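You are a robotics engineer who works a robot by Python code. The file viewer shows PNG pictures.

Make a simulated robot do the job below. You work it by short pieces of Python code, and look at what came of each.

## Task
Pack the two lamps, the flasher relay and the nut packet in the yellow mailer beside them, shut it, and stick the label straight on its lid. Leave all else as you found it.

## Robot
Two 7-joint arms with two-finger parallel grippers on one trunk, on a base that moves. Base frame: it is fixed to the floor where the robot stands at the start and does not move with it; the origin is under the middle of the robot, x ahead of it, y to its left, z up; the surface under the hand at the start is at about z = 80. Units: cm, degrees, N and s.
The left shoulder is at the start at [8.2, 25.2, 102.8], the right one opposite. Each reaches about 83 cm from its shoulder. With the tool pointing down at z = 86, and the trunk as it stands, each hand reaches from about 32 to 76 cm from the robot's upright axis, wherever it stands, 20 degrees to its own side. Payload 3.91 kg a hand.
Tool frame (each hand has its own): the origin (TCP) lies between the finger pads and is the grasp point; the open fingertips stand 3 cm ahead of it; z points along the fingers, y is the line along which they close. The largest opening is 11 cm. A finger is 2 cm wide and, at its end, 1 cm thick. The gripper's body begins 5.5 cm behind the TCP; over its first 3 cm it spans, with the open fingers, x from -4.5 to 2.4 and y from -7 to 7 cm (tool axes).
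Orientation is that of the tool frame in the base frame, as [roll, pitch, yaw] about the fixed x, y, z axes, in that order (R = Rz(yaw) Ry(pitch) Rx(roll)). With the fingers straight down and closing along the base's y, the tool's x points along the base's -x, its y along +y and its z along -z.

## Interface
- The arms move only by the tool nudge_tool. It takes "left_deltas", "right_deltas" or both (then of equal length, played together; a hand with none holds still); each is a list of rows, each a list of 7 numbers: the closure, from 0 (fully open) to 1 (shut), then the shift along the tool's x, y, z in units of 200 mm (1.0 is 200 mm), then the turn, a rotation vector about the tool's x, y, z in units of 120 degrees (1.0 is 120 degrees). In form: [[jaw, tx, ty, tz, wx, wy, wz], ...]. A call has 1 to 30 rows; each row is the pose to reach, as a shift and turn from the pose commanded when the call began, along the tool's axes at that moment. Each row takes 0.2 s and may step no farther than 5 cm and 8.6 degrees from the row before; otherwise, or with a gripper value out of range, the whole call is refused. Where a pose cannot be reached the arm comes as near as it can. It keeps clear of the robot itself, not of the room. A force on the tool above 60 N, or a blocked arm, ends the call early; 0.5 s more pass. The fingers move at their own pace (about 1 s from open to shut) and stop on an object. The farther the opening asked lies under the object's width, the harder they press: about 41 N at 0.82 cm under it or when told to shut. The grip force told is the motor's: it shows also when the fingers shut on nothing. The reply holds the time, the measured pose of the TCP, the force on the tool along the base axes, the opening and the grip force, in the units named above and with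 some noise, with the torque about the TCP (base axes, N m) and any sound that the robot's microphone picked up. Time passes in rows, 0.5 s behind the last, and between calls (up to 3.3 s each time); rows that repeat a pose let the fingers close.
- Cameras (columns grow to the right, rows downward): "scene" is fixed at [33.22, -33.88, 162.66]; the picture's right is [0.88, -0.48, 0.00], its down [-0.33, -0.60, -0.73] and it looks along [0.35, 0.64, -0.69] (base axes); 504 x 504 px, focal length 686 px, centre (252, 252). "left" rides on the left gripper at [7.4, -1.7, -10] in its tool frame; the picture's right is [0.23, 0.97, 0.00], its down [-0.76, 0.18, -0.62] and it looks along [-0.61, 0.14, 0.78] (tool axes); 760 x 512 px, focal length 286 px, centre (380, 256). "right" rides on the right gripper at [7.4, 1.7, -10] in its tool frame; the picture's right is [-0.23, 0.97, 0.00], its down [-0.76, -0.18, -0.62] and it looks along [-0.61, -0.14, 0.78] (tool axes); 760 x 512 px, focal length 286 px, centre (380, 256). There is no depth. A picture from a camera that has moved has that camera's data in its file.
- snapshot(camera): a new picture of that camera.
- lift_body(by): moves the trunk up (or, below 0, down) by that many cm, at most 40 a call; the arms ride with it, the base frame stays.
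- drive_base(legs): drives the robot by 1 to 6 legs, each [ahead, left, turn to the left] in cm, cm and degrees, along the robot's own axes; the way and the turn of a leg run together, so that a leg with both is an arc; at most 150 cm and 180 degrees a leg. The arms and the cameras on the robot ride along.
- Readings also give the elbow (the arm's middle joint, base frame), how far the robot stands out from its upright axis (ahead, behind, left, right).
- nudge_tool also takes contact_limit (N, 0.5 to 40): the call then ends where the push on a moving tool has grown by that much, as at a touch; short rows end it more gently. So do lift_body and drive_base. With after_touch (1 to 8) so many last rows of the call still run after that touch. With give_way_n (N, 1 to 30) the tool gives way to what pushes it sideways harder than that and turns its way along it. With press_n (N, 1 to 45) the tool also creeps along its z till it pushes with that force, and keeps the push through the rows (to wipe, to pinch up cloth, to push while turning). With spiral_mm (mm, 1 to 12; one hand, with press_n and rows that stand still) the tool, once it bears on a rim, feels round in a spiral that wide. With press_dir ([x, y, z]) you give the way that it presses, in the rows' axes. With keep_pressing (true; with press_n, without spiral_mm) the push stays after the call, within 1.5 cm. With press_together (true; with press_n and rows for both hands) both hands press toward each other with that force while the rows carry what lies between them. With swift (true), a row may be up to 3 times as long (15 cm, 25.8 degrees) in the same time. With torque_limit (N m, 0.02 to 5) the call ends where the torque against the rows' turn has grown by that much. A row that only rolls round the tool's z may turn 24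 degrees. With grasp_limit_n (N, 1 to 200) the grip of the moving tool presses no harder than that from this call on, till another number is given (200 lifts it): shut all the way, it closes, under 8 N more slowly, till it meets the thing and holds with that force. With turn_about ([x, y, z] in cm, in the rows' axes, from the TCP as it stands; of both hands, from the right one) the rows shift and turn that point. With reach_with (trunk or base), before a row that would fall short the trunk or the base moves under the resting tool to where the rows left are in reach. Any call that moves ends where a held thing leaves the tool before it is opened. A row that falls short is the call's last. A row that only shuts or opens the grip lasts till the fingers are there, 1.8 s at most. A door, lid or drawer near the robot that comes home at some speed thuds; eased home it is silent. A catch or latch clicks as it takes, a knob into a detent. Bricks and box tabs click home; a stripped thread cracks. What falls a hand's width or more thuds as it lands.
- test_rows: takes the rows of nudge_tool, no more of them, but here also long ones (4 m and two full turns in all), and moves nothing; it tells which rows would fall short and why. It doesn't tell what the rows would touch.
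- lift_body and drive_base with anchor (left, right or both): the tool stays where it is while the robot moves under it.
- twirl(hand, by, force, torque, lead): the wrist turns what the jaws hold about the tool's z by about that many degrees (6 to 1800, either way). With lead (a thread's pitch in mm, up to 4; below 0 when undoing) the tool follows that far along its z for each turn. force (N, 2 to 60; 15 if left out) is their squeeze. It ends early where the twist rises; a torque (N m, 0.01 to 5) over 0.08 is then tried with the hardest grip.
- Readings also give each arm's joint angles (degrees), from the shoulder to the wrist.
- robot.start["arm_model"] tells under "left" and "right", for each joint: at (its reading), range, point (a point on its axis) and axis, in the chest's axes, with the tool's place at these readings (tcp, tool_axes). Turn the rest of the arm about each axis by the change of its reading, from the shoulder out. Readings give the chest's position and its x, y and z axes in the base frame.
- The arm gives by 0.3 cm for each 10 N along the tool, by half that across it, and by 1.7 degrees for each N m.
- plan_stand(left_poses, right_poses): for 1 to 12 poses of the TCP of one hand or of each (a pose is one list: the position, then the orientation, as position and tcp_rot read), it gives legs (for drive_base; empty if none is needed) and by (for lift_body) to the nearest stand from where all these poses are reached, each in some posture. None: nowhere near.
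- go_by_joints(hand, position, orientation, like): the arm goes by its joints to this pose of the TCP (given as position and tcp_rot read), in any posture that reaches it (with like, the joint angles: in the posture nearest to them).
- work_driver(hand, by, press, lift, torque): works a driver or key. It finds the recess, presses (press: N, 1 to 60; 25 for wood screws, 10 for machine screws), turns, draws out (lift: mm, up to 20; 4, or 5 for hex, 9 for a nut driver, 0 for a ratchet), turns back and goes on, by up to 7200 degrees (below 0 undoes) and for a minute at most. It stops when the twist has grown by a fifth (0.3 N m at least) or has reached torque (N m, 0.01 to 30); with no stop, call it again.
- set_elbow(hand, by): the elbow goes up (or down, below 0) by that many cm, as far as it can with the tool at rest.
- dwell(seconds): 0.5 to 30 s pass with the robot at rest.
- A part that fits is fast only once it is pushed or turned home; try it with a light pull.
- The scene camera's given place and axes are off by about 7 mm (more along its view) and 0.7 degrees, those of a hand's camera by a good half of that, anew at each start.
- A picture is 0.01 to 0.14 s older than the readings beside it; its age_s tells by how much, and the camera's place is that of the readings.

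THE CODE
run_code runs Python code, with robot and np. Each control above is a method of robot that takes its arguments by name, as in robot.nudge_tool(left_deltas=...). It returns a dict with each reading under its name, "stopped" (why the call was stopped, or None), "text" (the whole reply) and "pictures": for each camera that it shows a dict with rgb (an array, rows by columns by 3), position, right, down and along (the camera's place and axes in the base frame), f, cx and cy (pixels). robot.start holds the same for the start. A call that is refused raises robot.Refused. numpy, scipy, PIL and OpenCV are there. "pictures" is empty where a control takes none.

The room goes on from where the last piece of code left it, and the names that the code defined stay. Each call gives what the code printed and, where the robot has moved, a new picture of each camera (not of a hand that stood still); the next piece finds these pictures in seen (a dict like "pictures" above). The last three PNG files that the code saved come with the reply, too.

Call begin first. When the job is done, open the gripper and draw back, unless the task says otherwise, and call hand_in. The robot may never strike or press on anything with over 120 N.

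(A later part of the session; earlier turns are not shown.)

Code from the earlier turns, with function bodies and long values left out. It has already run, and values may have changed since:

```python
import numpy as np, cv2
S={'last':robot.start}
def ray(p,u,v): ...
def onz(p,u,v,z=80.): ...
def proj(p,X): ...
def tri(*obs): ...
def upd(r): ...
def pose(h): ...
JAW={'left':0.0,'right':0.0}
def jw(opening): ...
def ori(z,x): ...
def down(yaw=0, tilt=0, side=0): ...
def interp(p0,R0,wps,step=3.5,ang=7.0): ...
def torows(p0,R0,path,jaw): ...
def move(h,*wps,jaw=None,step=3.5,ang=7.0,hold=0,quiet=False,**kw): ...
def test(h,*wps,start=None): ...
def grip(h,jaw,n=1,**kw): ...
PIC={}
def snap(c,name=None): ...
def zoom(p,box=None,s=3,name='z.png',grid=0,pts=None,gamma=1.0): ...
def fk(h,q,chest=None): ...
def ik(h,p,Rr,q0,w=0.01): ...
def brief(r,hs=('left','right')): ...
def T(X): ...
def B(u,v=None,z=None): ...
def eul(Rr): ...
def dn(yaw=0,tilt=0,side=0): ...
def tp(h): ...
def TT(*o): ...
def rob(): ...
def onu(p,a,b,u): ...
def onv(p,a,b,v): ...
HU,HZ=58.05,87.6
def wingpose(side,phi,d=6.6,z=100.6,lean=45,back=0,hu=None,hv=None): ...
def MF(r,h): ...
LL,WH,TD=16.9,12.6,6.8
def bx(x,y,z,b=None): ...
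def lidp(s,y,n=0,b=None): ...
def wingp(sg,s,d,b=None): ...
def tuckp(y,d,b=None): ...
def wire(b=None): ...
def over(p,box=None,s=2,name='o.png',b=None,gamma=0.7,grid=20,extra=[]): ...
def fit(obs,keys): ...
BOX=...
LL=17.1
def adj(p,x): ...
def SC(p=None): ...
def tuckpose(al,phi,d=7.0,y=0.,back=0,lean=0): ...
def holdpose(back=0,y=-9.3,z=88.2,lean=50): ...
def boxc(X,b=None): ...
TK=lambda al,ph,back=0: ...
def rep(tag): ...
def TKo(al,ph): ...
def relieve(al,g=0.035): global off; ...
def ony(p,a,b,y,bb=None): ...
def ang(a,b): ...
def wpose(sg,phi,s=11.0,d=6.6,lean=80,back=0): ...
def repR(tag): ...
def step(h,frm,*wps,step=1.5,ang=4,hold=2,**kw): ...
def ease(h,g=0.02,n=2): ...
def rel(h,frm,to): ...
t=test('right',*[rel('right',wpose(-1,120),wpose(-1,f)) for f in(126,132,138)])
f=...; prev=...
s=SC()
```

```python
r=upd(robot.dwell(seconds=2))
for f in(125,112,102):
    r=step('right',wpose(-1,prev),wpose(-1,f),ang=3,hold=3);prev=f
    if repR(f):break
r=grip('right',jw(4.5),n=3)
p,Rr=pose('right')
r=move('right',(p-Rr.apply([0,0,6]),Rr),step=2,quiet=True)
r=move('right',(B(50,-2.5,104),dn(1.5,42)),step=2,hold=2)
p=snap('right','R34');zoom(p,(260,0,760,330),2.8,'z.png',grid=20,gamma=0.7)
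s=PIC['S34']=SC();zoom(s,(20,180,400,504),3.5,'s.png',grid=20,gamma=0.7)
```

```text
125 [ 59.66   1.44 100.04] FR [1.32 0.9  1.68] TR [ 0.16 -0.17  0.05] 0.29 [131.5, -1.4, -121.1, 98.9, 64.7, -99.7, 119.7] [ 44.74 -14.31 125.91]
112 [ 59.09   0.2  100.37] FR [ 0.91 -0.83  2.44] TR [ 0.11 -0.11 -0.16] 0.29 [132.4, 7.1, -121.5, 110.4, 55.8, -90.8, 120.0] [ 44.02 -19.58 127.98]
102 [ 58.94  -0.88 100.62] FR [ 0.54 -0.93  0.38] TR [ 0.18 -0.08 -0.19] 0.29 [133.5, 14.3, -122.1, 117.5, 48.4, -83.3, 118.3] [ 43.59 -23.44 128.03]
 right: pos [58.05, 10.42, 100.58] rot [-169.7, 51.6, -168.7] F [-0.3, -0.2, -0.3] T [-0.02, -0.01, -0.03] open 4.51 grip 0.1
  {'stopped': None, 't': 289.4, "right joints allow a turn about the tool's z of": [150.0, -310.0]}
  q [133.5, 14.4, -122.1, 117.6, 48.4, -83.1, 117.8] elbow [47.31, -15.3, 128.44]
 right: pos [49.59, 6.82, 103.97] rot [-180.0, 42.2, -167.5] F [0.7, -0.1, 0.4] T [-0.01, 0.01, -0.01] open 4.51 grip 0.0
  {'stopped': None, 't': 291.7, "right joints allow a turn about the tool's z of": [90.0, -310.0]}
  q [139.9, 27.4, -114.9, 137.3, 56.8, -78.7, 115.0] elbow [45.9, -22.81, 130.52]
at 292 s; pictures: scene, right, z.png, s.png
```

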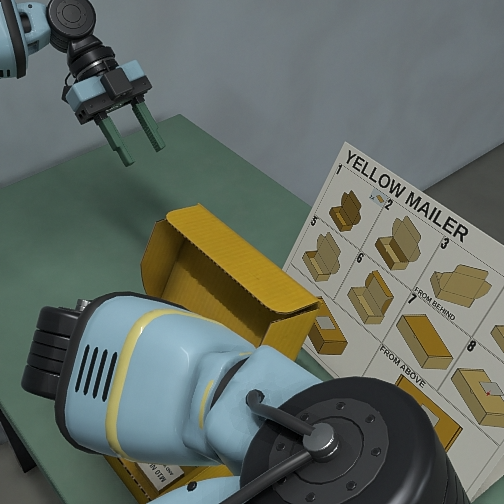

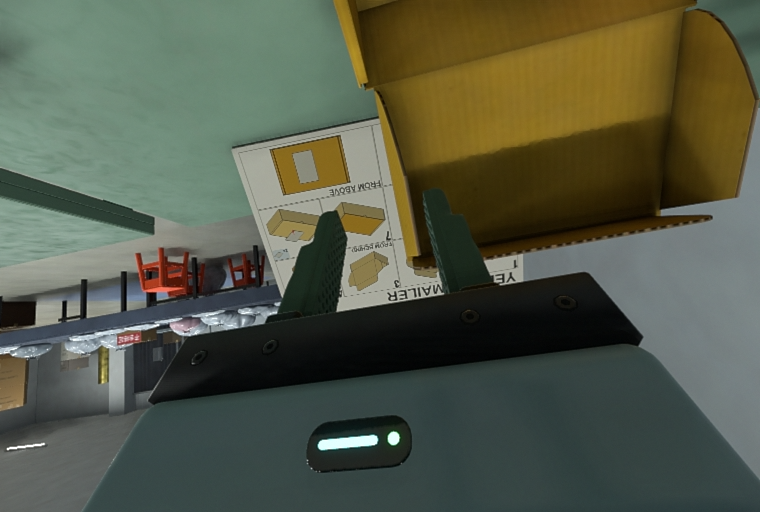

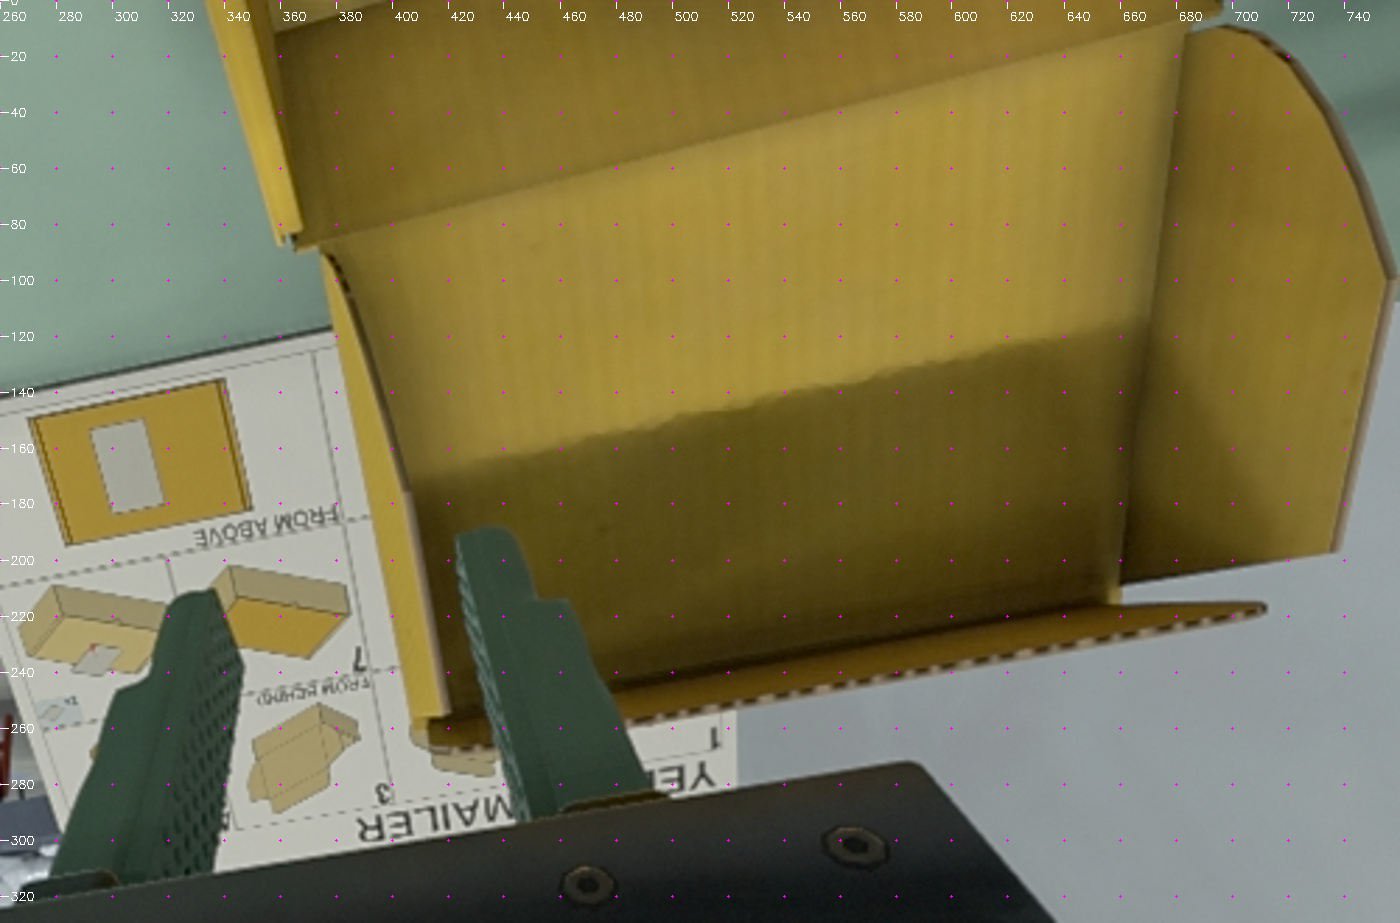

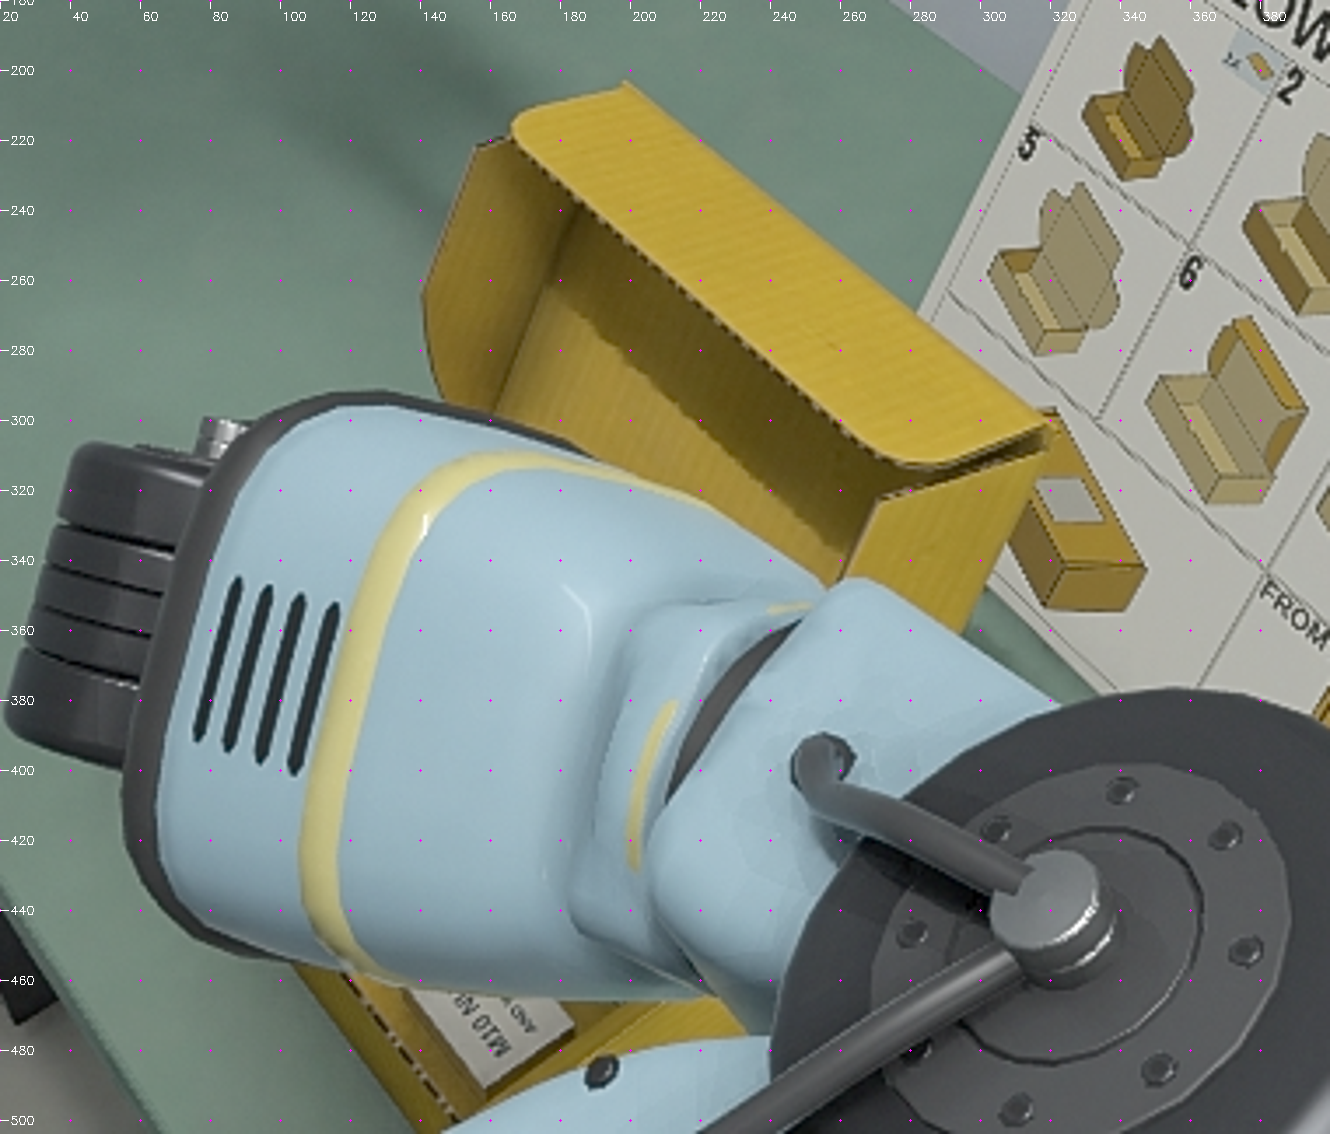

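```python
R34=PIC['R34'];s=PIC['S34']
BOX['wr']=98
b=fit([(R34,lambda b:lidp(0.2,-WH,0,b),(376,88)),(R34,lambda b:lidp(0.2,WH,0,b),(683,9)),(R34,lambda b:lidp(LL,WH,0,b),(659,216)),(R34,lambda b:lidp(LL,-WH,0,b),(408,262)),
(R34,lambda b:wingp(-1,14.1,6.55,b),(419,255)),(R34,lambda b:wingp(1,14.1,6.55,b),(737,197)),(R34,lambda b:tuckp(10,TD,b),(697,220))],['u','v','yaw','al','wl','wr','tk'])
b2=fit([(s,lambda b:lidp(LL,WH,0,b),(199,203.5)),(s,lambda b:lidp(LL,-WH,0,b),(319,301)),(s,lambda b:wingp(-1,14.1,6.6,b),(270.5,322.5)),(s,lambda b:wingp(1,14.1,6.6,b),(156,222)),(s,lambda b:tuckp(-10,TD,b),(267,307)),(s,lambda b:tuckp(10,TD,b),(171,224))],['u','v','yaw','wl','wr','tk'])
over(R34,(260,0,760,330),2.8,b=b)
```

```text
{'u': np.float64(60.24), 'v': np.float64(10.36), 'yaw': np.float64(0.36), 'al': np.float64(120.7), 'wl': np.float64(90.96), 'wr': np.float64(102.69), 'tk': np.float64(107.92)} res [-2.9  1.7  5.   2.  -0.6  2.8 -1.9  0.3  0.4  1.7  0.9  5.2  0.1 -0. ]
{'u': np.float64(59.74), 'v': np.float64(10.22), 'yaw': np.float64(0.3), 'wl': np.float64(93.7), 'wr': np.float64(100.9), 'tk': np.float64(106.25)} res [-0.8 -2.1  3.5  1.4 -0.1  0.1  0.5 -0.6 -0.9  1.1 -2.5 -1.7]
at 292 s; pictures: o.png
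```

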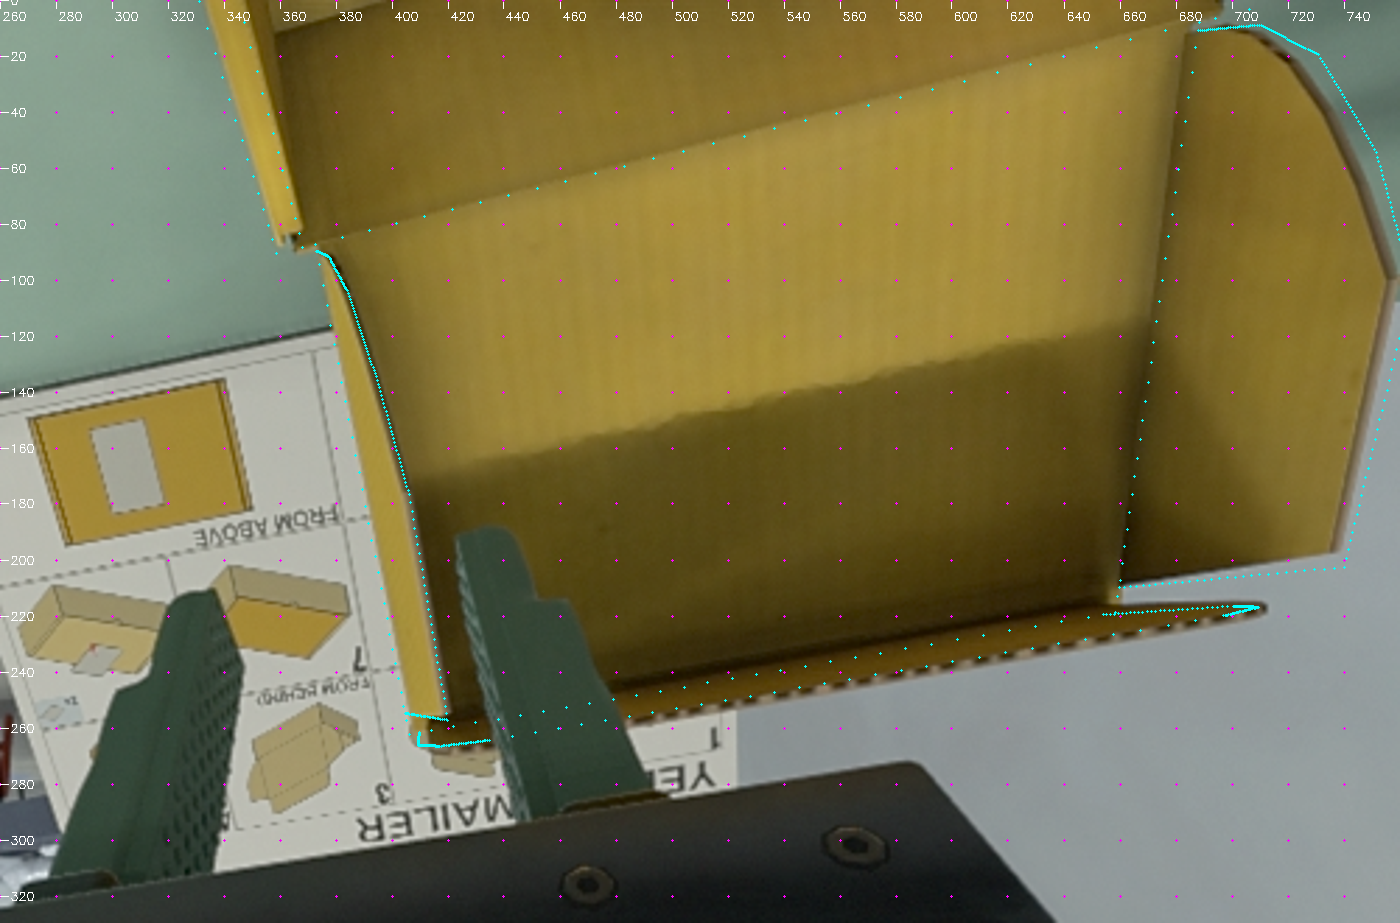

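```python
BOX.update(u=59.8,v=10.25,yaw=0.3,al=119.5,tk=105,wl=92,wr=101)
r=move('right',(B(47,-10,102),dn(45,40)),(B(43,-10,98),dn(85,48)),jaw=jw(2.8),step=2.5,quiet=True)
r=upd(robot.set_elbow(hand='right',by=-12))
r=move('right',holdpose(back=7,z=87.7),step=2,hold=2)
p=snap('right','R35');over(p,(60,0,460,330),3)
s=PIC['S35']=SC();over(s,(20,180,400,504),3.5,'s.png')
print(boxc(B(tp('right'))))
```

```text
right: pos [42.65, 3.49, 92.36] rot [179.9, 49.9, -79.1] F [0.0, 0.4, -0.8] T [0.03, -0.01, -0.01] open 2.78 grip 0.0
  {'stopped': None, 't': 297.4, "right joints allow a turn about the tool's z of": [260.0, -130.0]}
  q [99.6, 61.1, -104.6, 128.3, 99.6, -29.5, -39.4] elbow [38.77, -39.18, 113.81]
[-17.34 -14.8   92.36]
at 297 s; pictures: scene, right, o.png, s.png
```

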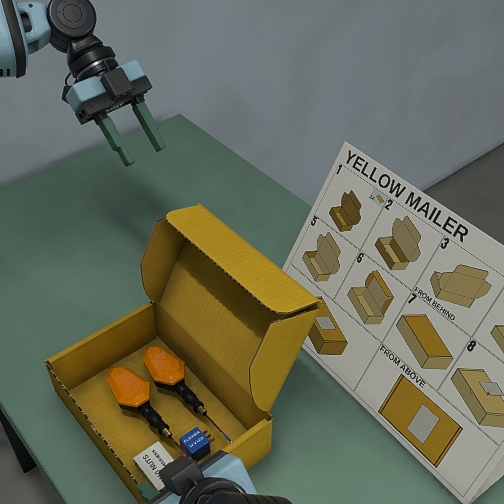

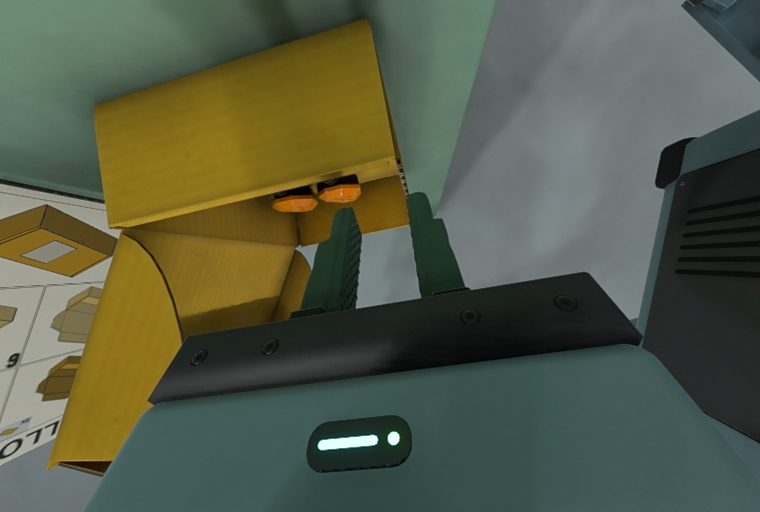

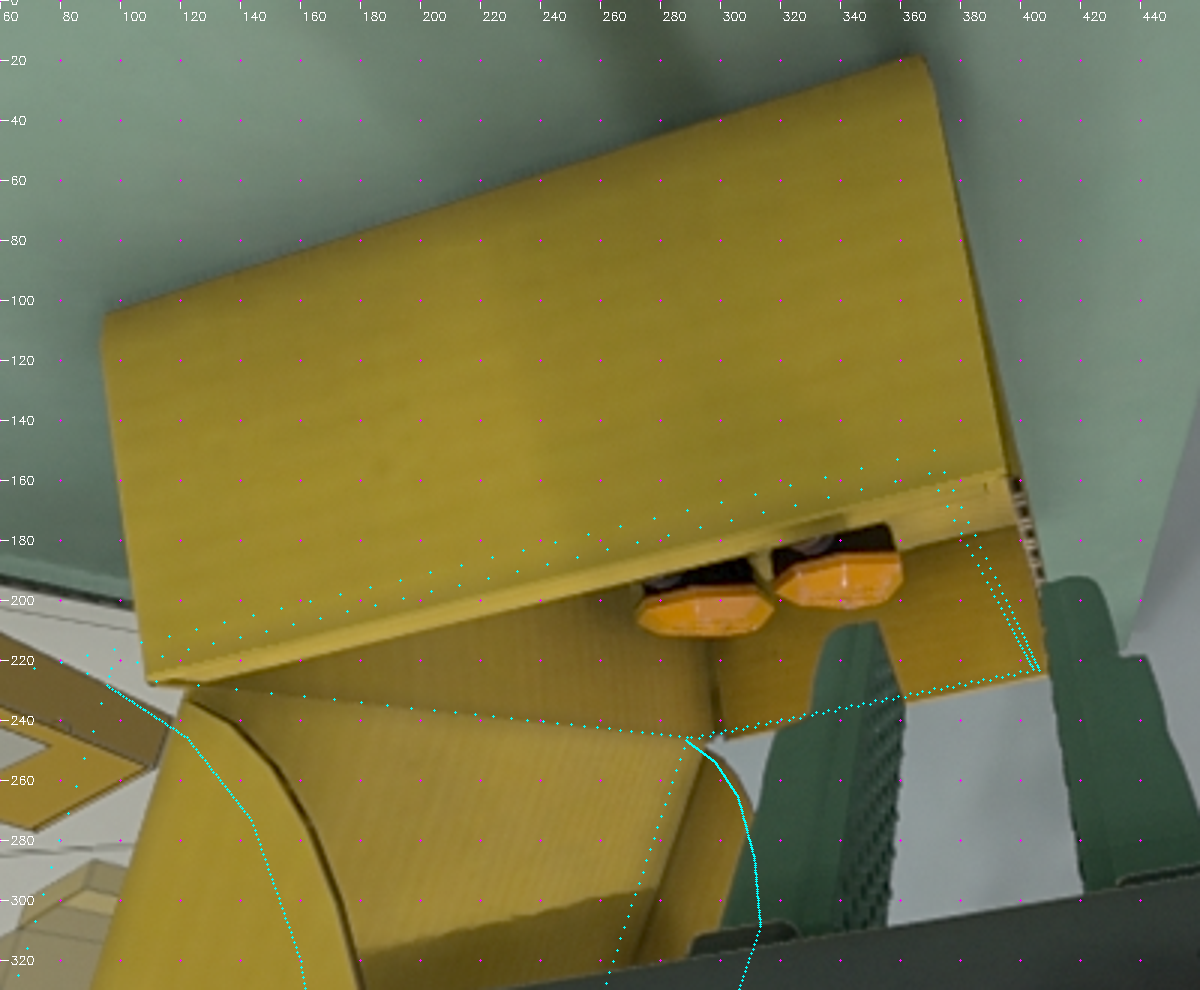

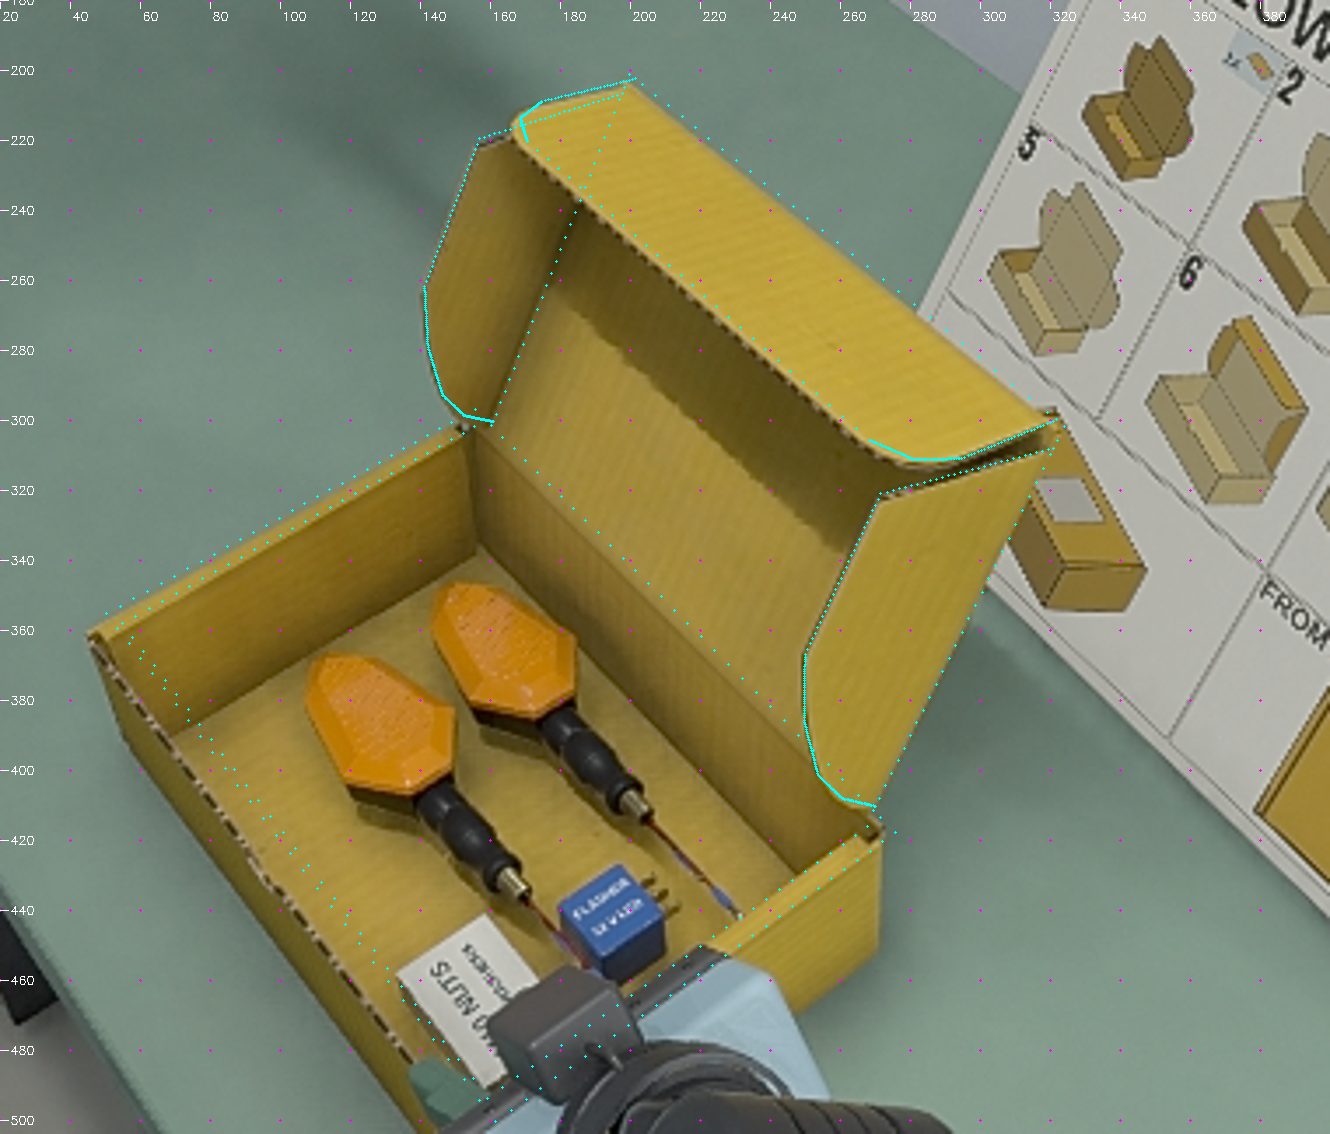

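```python
R35=PIC['R35']
a=T(onz(R35,398,162,87.6));b_=T(onz(R35,404,188,87.6));print(a,b_)
s=PIC['S35']
b=fit([(s,lambda b:bx(-17.7,13.85,HZ,b),(45,361)),(s,lambda b:bx(0.15,-13.85,HZ,b),(272.5,418)),(s,lambda b:bx(0,13.85,HZ,b),(151,301.5)),(s,lambda b:lidp(17.2,WH,0,b),(199,203.5)),(s,lambda b:lidp(17.2,-WH,0,b),(319,301))],['u','v','yaw','al'])
BOX.update(u=59.1,v=10.3,yaw=0.4,al=120.5)
def holdpose(back=0,y=-9.3,z=87.7,lean=50):
    Rr=dn(90+BOX['yaw'],lean);return bx(-17.65,y,z)-Rr.apply([0,0,back]),Rr
print(T(holdpose()[0]))
r=move('right',holdpose(back=6),step=1.5,quiet=True)
r=move('right',holdpose(),step=1.5,contact_limit=4,hold=1)
if not r['stopped']:
    r=grip('right',1.0,n=3,grasp_limit_n=15)
def pushpose(al,s=14.3,gap=0.,y=0.,tilt=0):
    # closed fingers, the tip's near edge on the lid's outer face
    Rr=dn(BOX['yaw'],tilt);b=dict(BOX,al=al)
    c=lidp(s,y,-0.15-gap,b)
    return c-Rr.apply([1.0,0,3.0]),Rr
for al in(90,68,40,0):print(al,T(pushpose(al)[0]))
test('left',(B(70,25,110),dn(0,10)),(B(71,10.3,108),dn(0,5)),(B(71,10.3,102.5),dn(0,0)),pushpose(90),pushpose(68),pushpose(40),pushpose(0))
```

```text
[41.29 -1.32 87.6 ] [41.33  4.41 87.6 ]
{'u': np.float64(59.09), 'v': np.float64(10.32), 'yaw': np.float64(0.95), 'al': np.float64(120.69)} res [-1.2 -1.2  0.6  1.3 -0.3 -2.2 -2.6 -1.   2.9  1.3]
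[41.52  0.88 87.7 ]
 right: pos [40.58, 8.98, 87.52] rot [-179.6, 50.1, -78.3] F [-0.2, 0.3, 0.9] T [0.01, 0.05, -0.02] open 2.78 grip 0.1
  {'stopped': None, 't': 301.2, "right joints allow a turn about the tool's z of": [200.0, -320.0]}
  q [95.6, 49.3, -108.9, 124.7, 79.4, -22.6, -21.4] elbow [42.01, -34.24, 110.86]
 right: pos [40.56, 8.96, 87.55] rot [-179.3, 50.2, -77.8] F [-0.7, 1.3, 0.2] T [-0.12, -0.2, 0.19] open 0.29 grip 17.3
  {'stopped': None, 't': 303.5, "right joints allow a turn about the tool's z of": [200.0, -320.0]}
  q [95.6, 49.4, -108.8, 124.8, 79.3, -22.5, -21.6] elbow [42.22, -34.18, 110.74]
90 [ 60.25  10.31 104.9 ]
68 [ 54.88  10.27 103.91]
40 [49.24 10.23 99.91]
0 [45.8  10.21 90.75]
every row is in reach
at 304 s; pictures: scene, right
```

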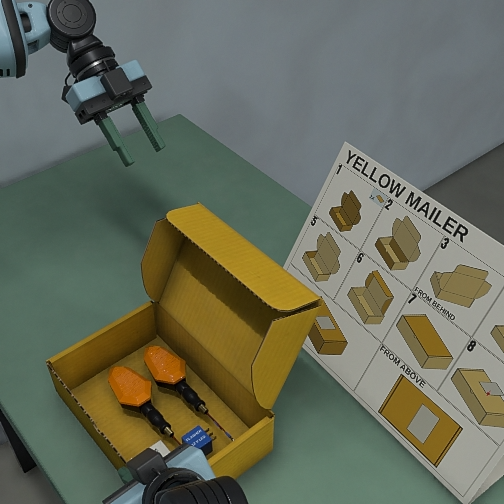

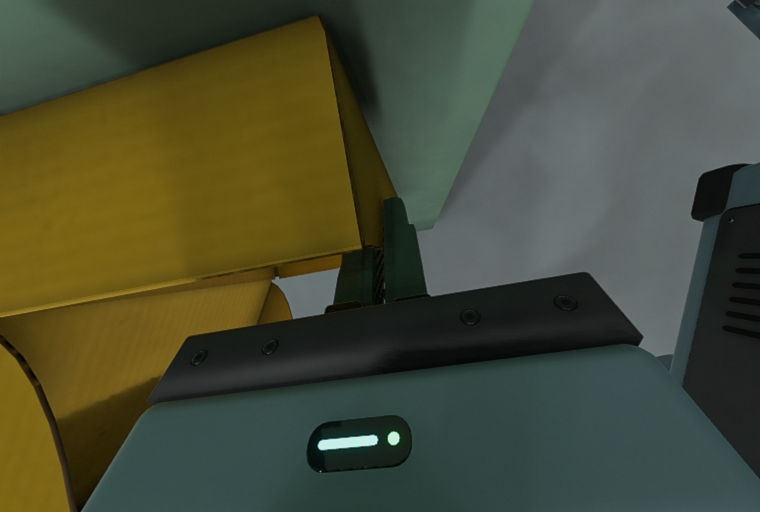

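```python
BOX.update(u=59.3,v=10.3,yaw=0.7)
def pp(al,gap=0,s=14.3):
    if al>=90:
        b=dict(BOX,al=al);Rr=dn(BOX['yaw'])
        return lidp(17.2,0,-0.15,b)-Rr.apply([1.0+gap,0,0.1]),Rr
    return pushpose(al,s=s,gap=gap)
r=move('left',(B(69,32,111),dn(-45,20)),(B(70.5,20,111),dn(0,3)),(B(71,10.3,109),dn(0.7)),jaw=jw(4),step=2.5,quiet=True)
r=move('left',pp(120.5,gap=1.5),step=1.5,contact_limit=3,hold=1)
if not r['stopped']:
    for al in(110,100,90,84):
        r=move('left',pp(al+4),pp(al),step=0.6,hold=2,quiet=True)
        if rep(al):break
s=SC();over(s,(20,180,400,504),3.5,'s.png',b=dict(BOX,al=al))
```

```text
left: pos [67.65, 23.62, 102.12] rot [179.8, 0.0, -168.1] F [0.0, 0.0, 1.0] T [0.01, -0.02, 0.02] open 3.97 grip 0.2
  {'stopped': None, 't': 310.8, "left joints allow a turn about the tool's z of": [210.0, -140.0]}
  q [124.9, -6.4, -123.0, 35.7, 125.6, -81.8, 36.4] elbow [38.65, 34.02, 123.66]
110 [ 66.24  10.34 104.03] FL [ 0.6   0.33 -0.03] TL [-0.01  0.    0.01] FR [-0.91  0.42  0.26] 3.96 [133.9, 1.7, -122.8, 59.7, 126.0, -76.0, 47.2] [ 43.35  30.87 128.82]
100 [ 63.44  10.37 104.54] FL [ 0.49 -0.07 -0.25] TL [ 0.01 -0.01  0.01] FR [-1.35  0.61  0.01] 3.96 [137.0, 4.9, -122.1, 69.6, 125.1, -73.8, 52.6] [ 43.15  32.79 130.58]
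90 [ 60.36  10.16 104.86] FL [1.   0.19 0.18] TL [-0.   -0.02 -0.04] FR [-0.26  0.35  0.37] 3.96 [139.2, 6.7, -122.4, 78.4, 124.2, -70.9, 58.5] [ 42.22  33.79 132.69]
84 [ 59.11  10.36 104.88] FL [1.15 0.12 0.27] TL [ 0.02 -0.01  0.01] FR [-0.28  0.4   0.09] 3.96 [140.2, 8.4, -122.0, 82.7, 123.7, -69.7, 60.3] [ 41.86  34.63 133.02]
at 318 s; pictures: scene, left, s.png
```

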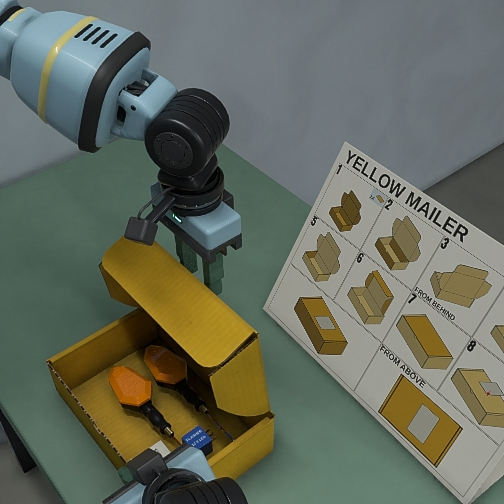

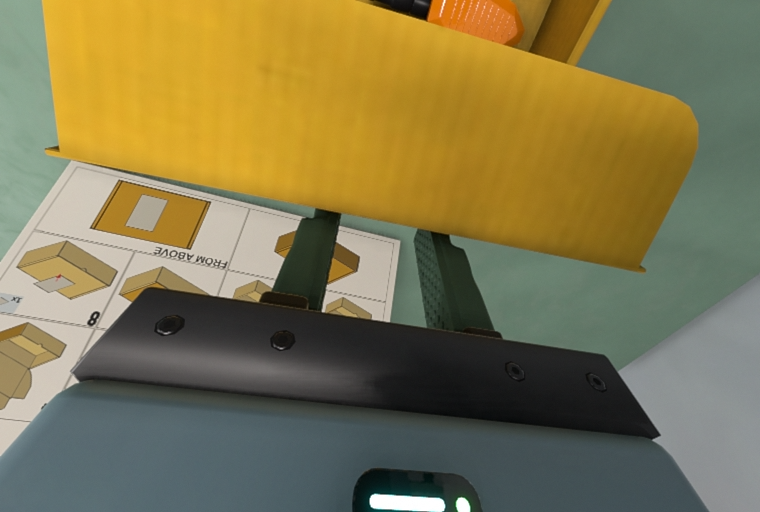

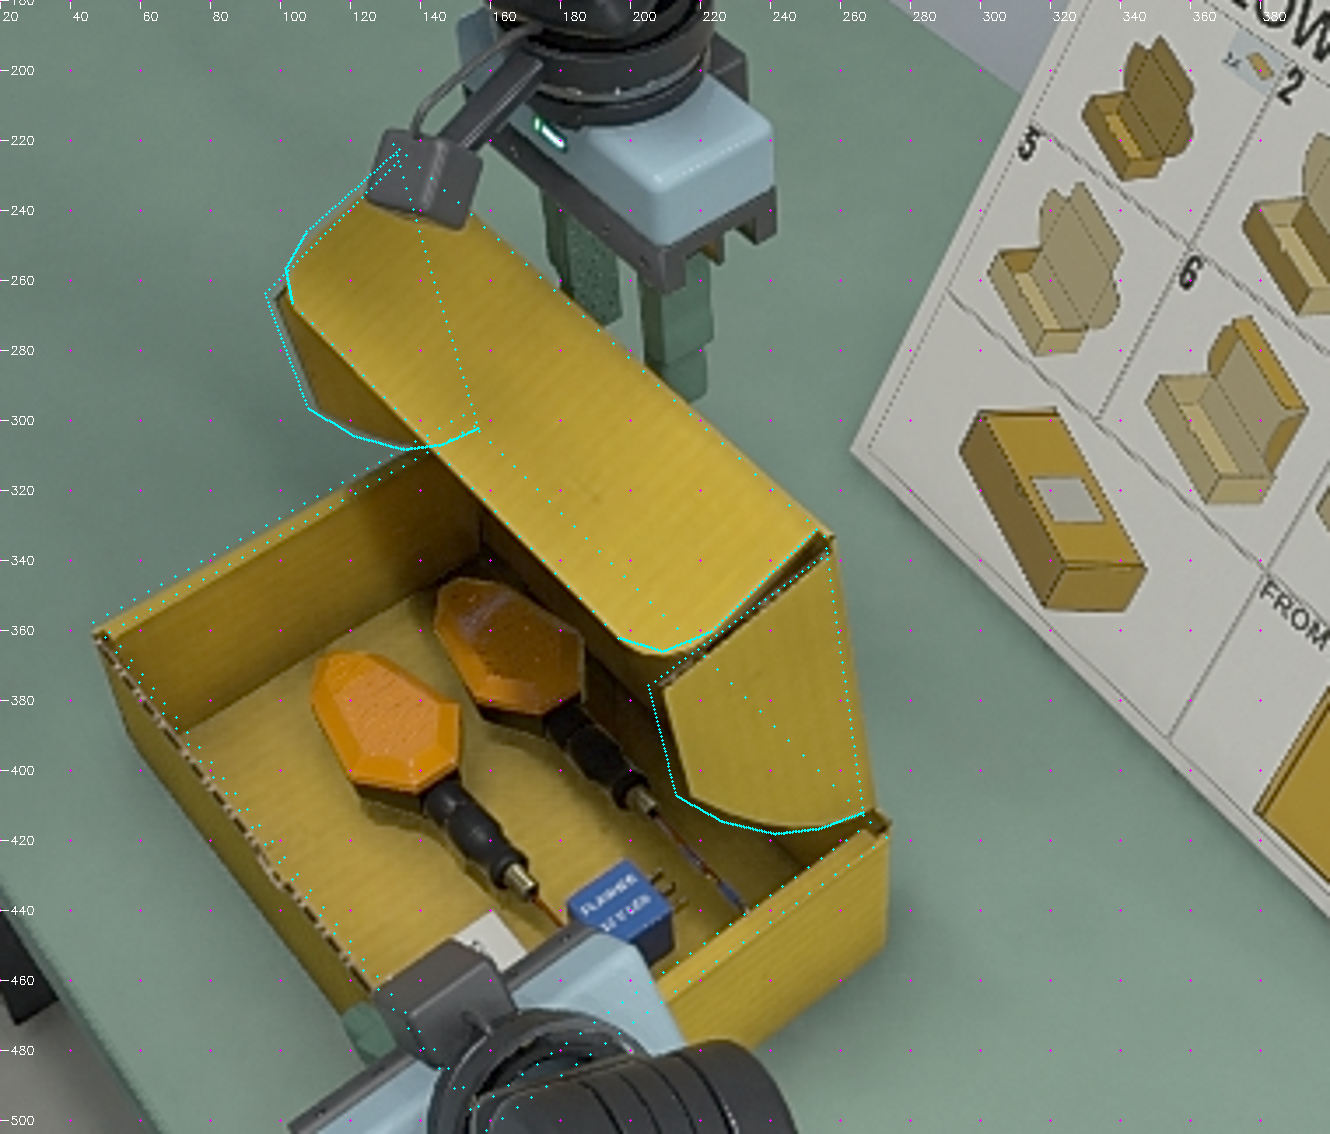

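```python
for al in(76,68):
    r=move('left',pp(al+4),pp(al),step=0.6,hold=2,quiet=True)
    if rep(al):break
r=grip('right',jw(2.8),n=2)
p,Rr=pose('right')
r=move('right',(p-Rr.apply([0,0,8]),Rr),(B(38,-14,97),dn(70,45)),step=2,hold=1)
rep('after')
s=SC();over(s,(20,220,330,504),4,'s.png',b=dict(BOX,al=al))
```

```text
76 [ 56.82  10.37 104.52] FL [ 1.47  0.1  -0.4 ] TL [-0.02 -0.02  0.03] FR [-0.63 -0.02 -0.12] 3.96 [141.8, 9.2, -122.9, 88.5, 123.6, -67.0, 63.6] [ 41.29  35.09 133.86]
68 [ 55.17  10.2  103.81] FL [1.1  0.01 0.19] TL [ 0.03 -0.05  0.  ] FR [-0.8   0.53  0.32] 3.96 [142.5, 9.4, -123.0, 92.2, 122.8, -65.6, 66.9] [ 41.21  35.32 133.96]
 right: pos [40.52, 8.88, 87.56] rot [-179.9, 50.2, -78.6] F [-0.9, 0.1, -0.2] T [-0.02, 0.01, -0.01] open 2.79 grip 0.0
  {'stopped': None, 't': 321.3, "right joints allow a turn about the tool's z of": [200.0, -320.0]}
  q [95.9, 49.0, -109.7, 124.3, 79.8, -21.9, -21.6] elbow [42.25, -33.96, 111.35]
 right: pos [40.64, -5.05, 96.05] rot [179.3, 46.0, -96.3] F [0.4, -0.4, 0.2] T [-0.01, 0.0, -0.02] open 2.79 grip 0.2
  {'stopped': None, 't': 323.7, 'right hand out of reach, approached as far as the arm can': 'row 10 (row 10: joint 4 at its end (1 is at the shoulder); short by 1.8 cm and 4.0 degrees)', "right joints allow a turn about the tool's z of": [190.0, -150.0]}
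  q [104.4, 83.4, -105.6, 143.7, 85.5, -32.9, -19.4] elbow [28.01, -46.39, 116.92]
after [ 55.21  10.2  103.77] FL [ 0.61 -0.53 -0.4 ] TL [ 0.02 -0.02  0.  ] FR [ 0.32 -0.47  0.2 ] 3.96 [142.4, 9.4, -123.0, 92.2, 122.8, -65.7, 66.9] [ 41.38  35.04 134.1 ]
at 324 s; pictures: scene, right, left, s.png
```

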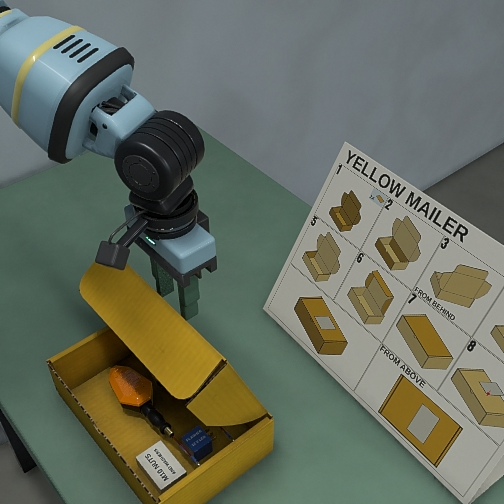

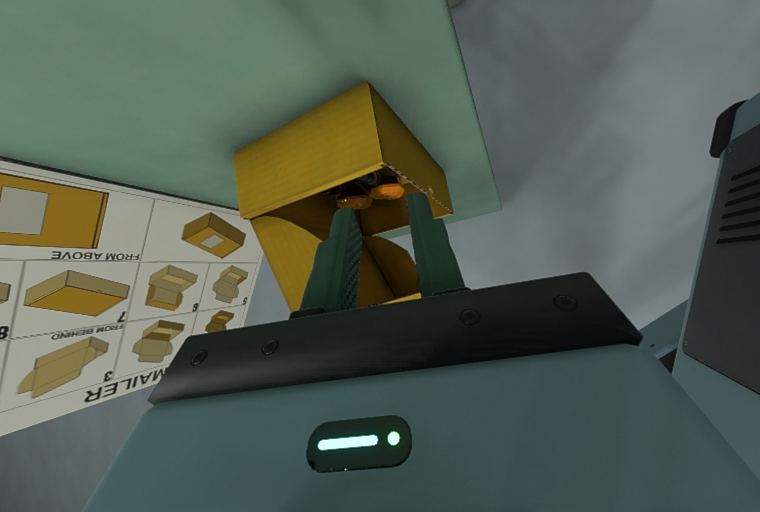

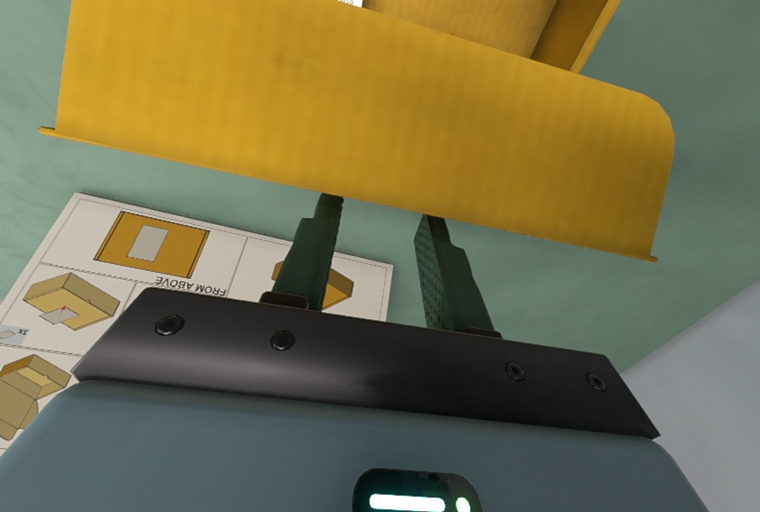

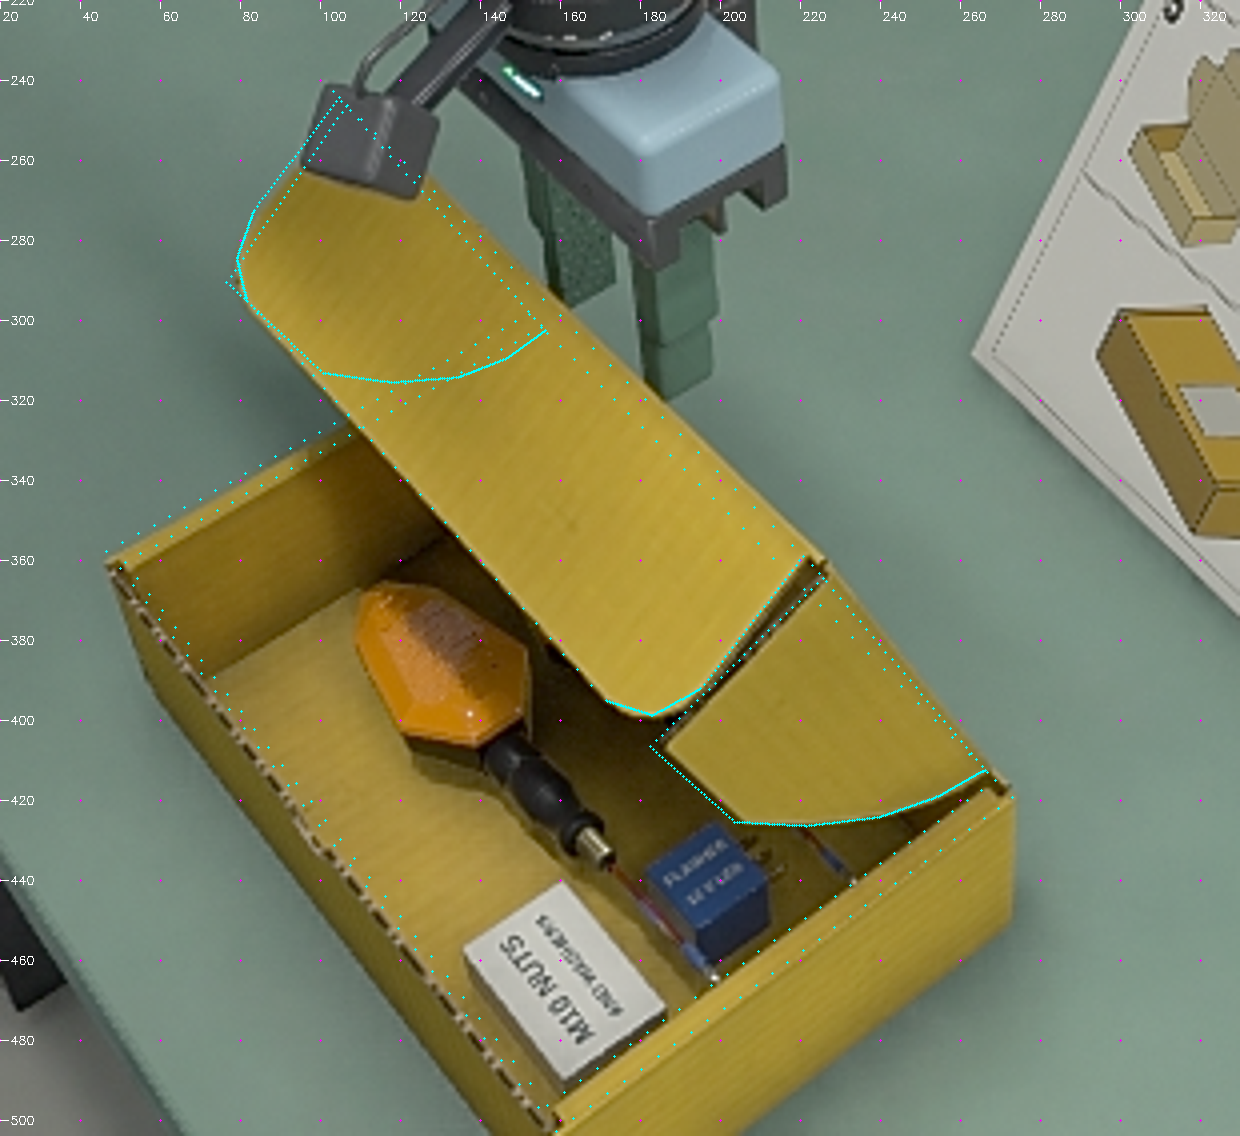

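```python
r=move('right',(B(43,-13,95),dn(88,50)),step=2,quiet=True)
for al in(60,52,44,36,27):
    r=move('left',pp(al+4),pp(al),step=0.6,hold=2,quiet=True)
    rep(al)
    if r['stopped'] or np.linalg.norm(MF(r,'left'))>3.5:break
s=SC();over(s,(20,220,330,504),4,'s.png',b=dict(BOX,al=al))
p=snap('right','R36');zoom(p,(160,40,520,330),3.5,'z.png',gamma=0.7)
```

```text
60 [ 53.19  10.25 103.3 ] FL [1.   0.34 0.93] TL [ 0.02 -0.01 -0.07] FR [-0.18 -0.2   0.49] 3.96 [143.4, 10.3, -123.2, 97.4, 121.2, -63.1, 70.6] [ 40.93  35.6  134.56]
52 [ 51.8   10.17 101.94] FL [1.4  0.07 0.57] TL [ 0.03 -0.01 -0.04] FR [-0.   -0.49 -0.4 ] 3.96 [144.9, 10.1, -124.3, 100.8, 121.4, -60.7, 72.7] [ 40.9   35.79 134.56]
44 [ 49.9   10.18 100.66] FL [1.58 0.34 0.91] TL [ 0.01 -0.04  0.02] FR [-0.06  0.38  0.07] 3.97 [145.2, 9.8, -125.1, 105.1, 119.0, -58.0, 76.5] [ 40.96  35.53 134.61]
36 [48.8  10.17 99.06] FL [ 1.07 -0.92  1.64] TL [0. 0. 0.] FR [-0.38  0.2  -0.13] 3.97 [144.4, 9.2, -126.6, 107.3, 117.6, -54.9, 78.6] [ 41.14  35.1  134.54]
27 [47.63  9.99 97.19] FL [ 0.53 -0.14  2.08] TL [ 0.06 -0.   -0.01] FR [-0.33 -0.19 -0.06] 3.97 [143.3, 8.1, -127.9, 109.3, 115.1, -52.2, 82.3] [ 41.31  34.82 133.91]
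at 331 s; pictures: scene, right, left, s.png, z.png
```

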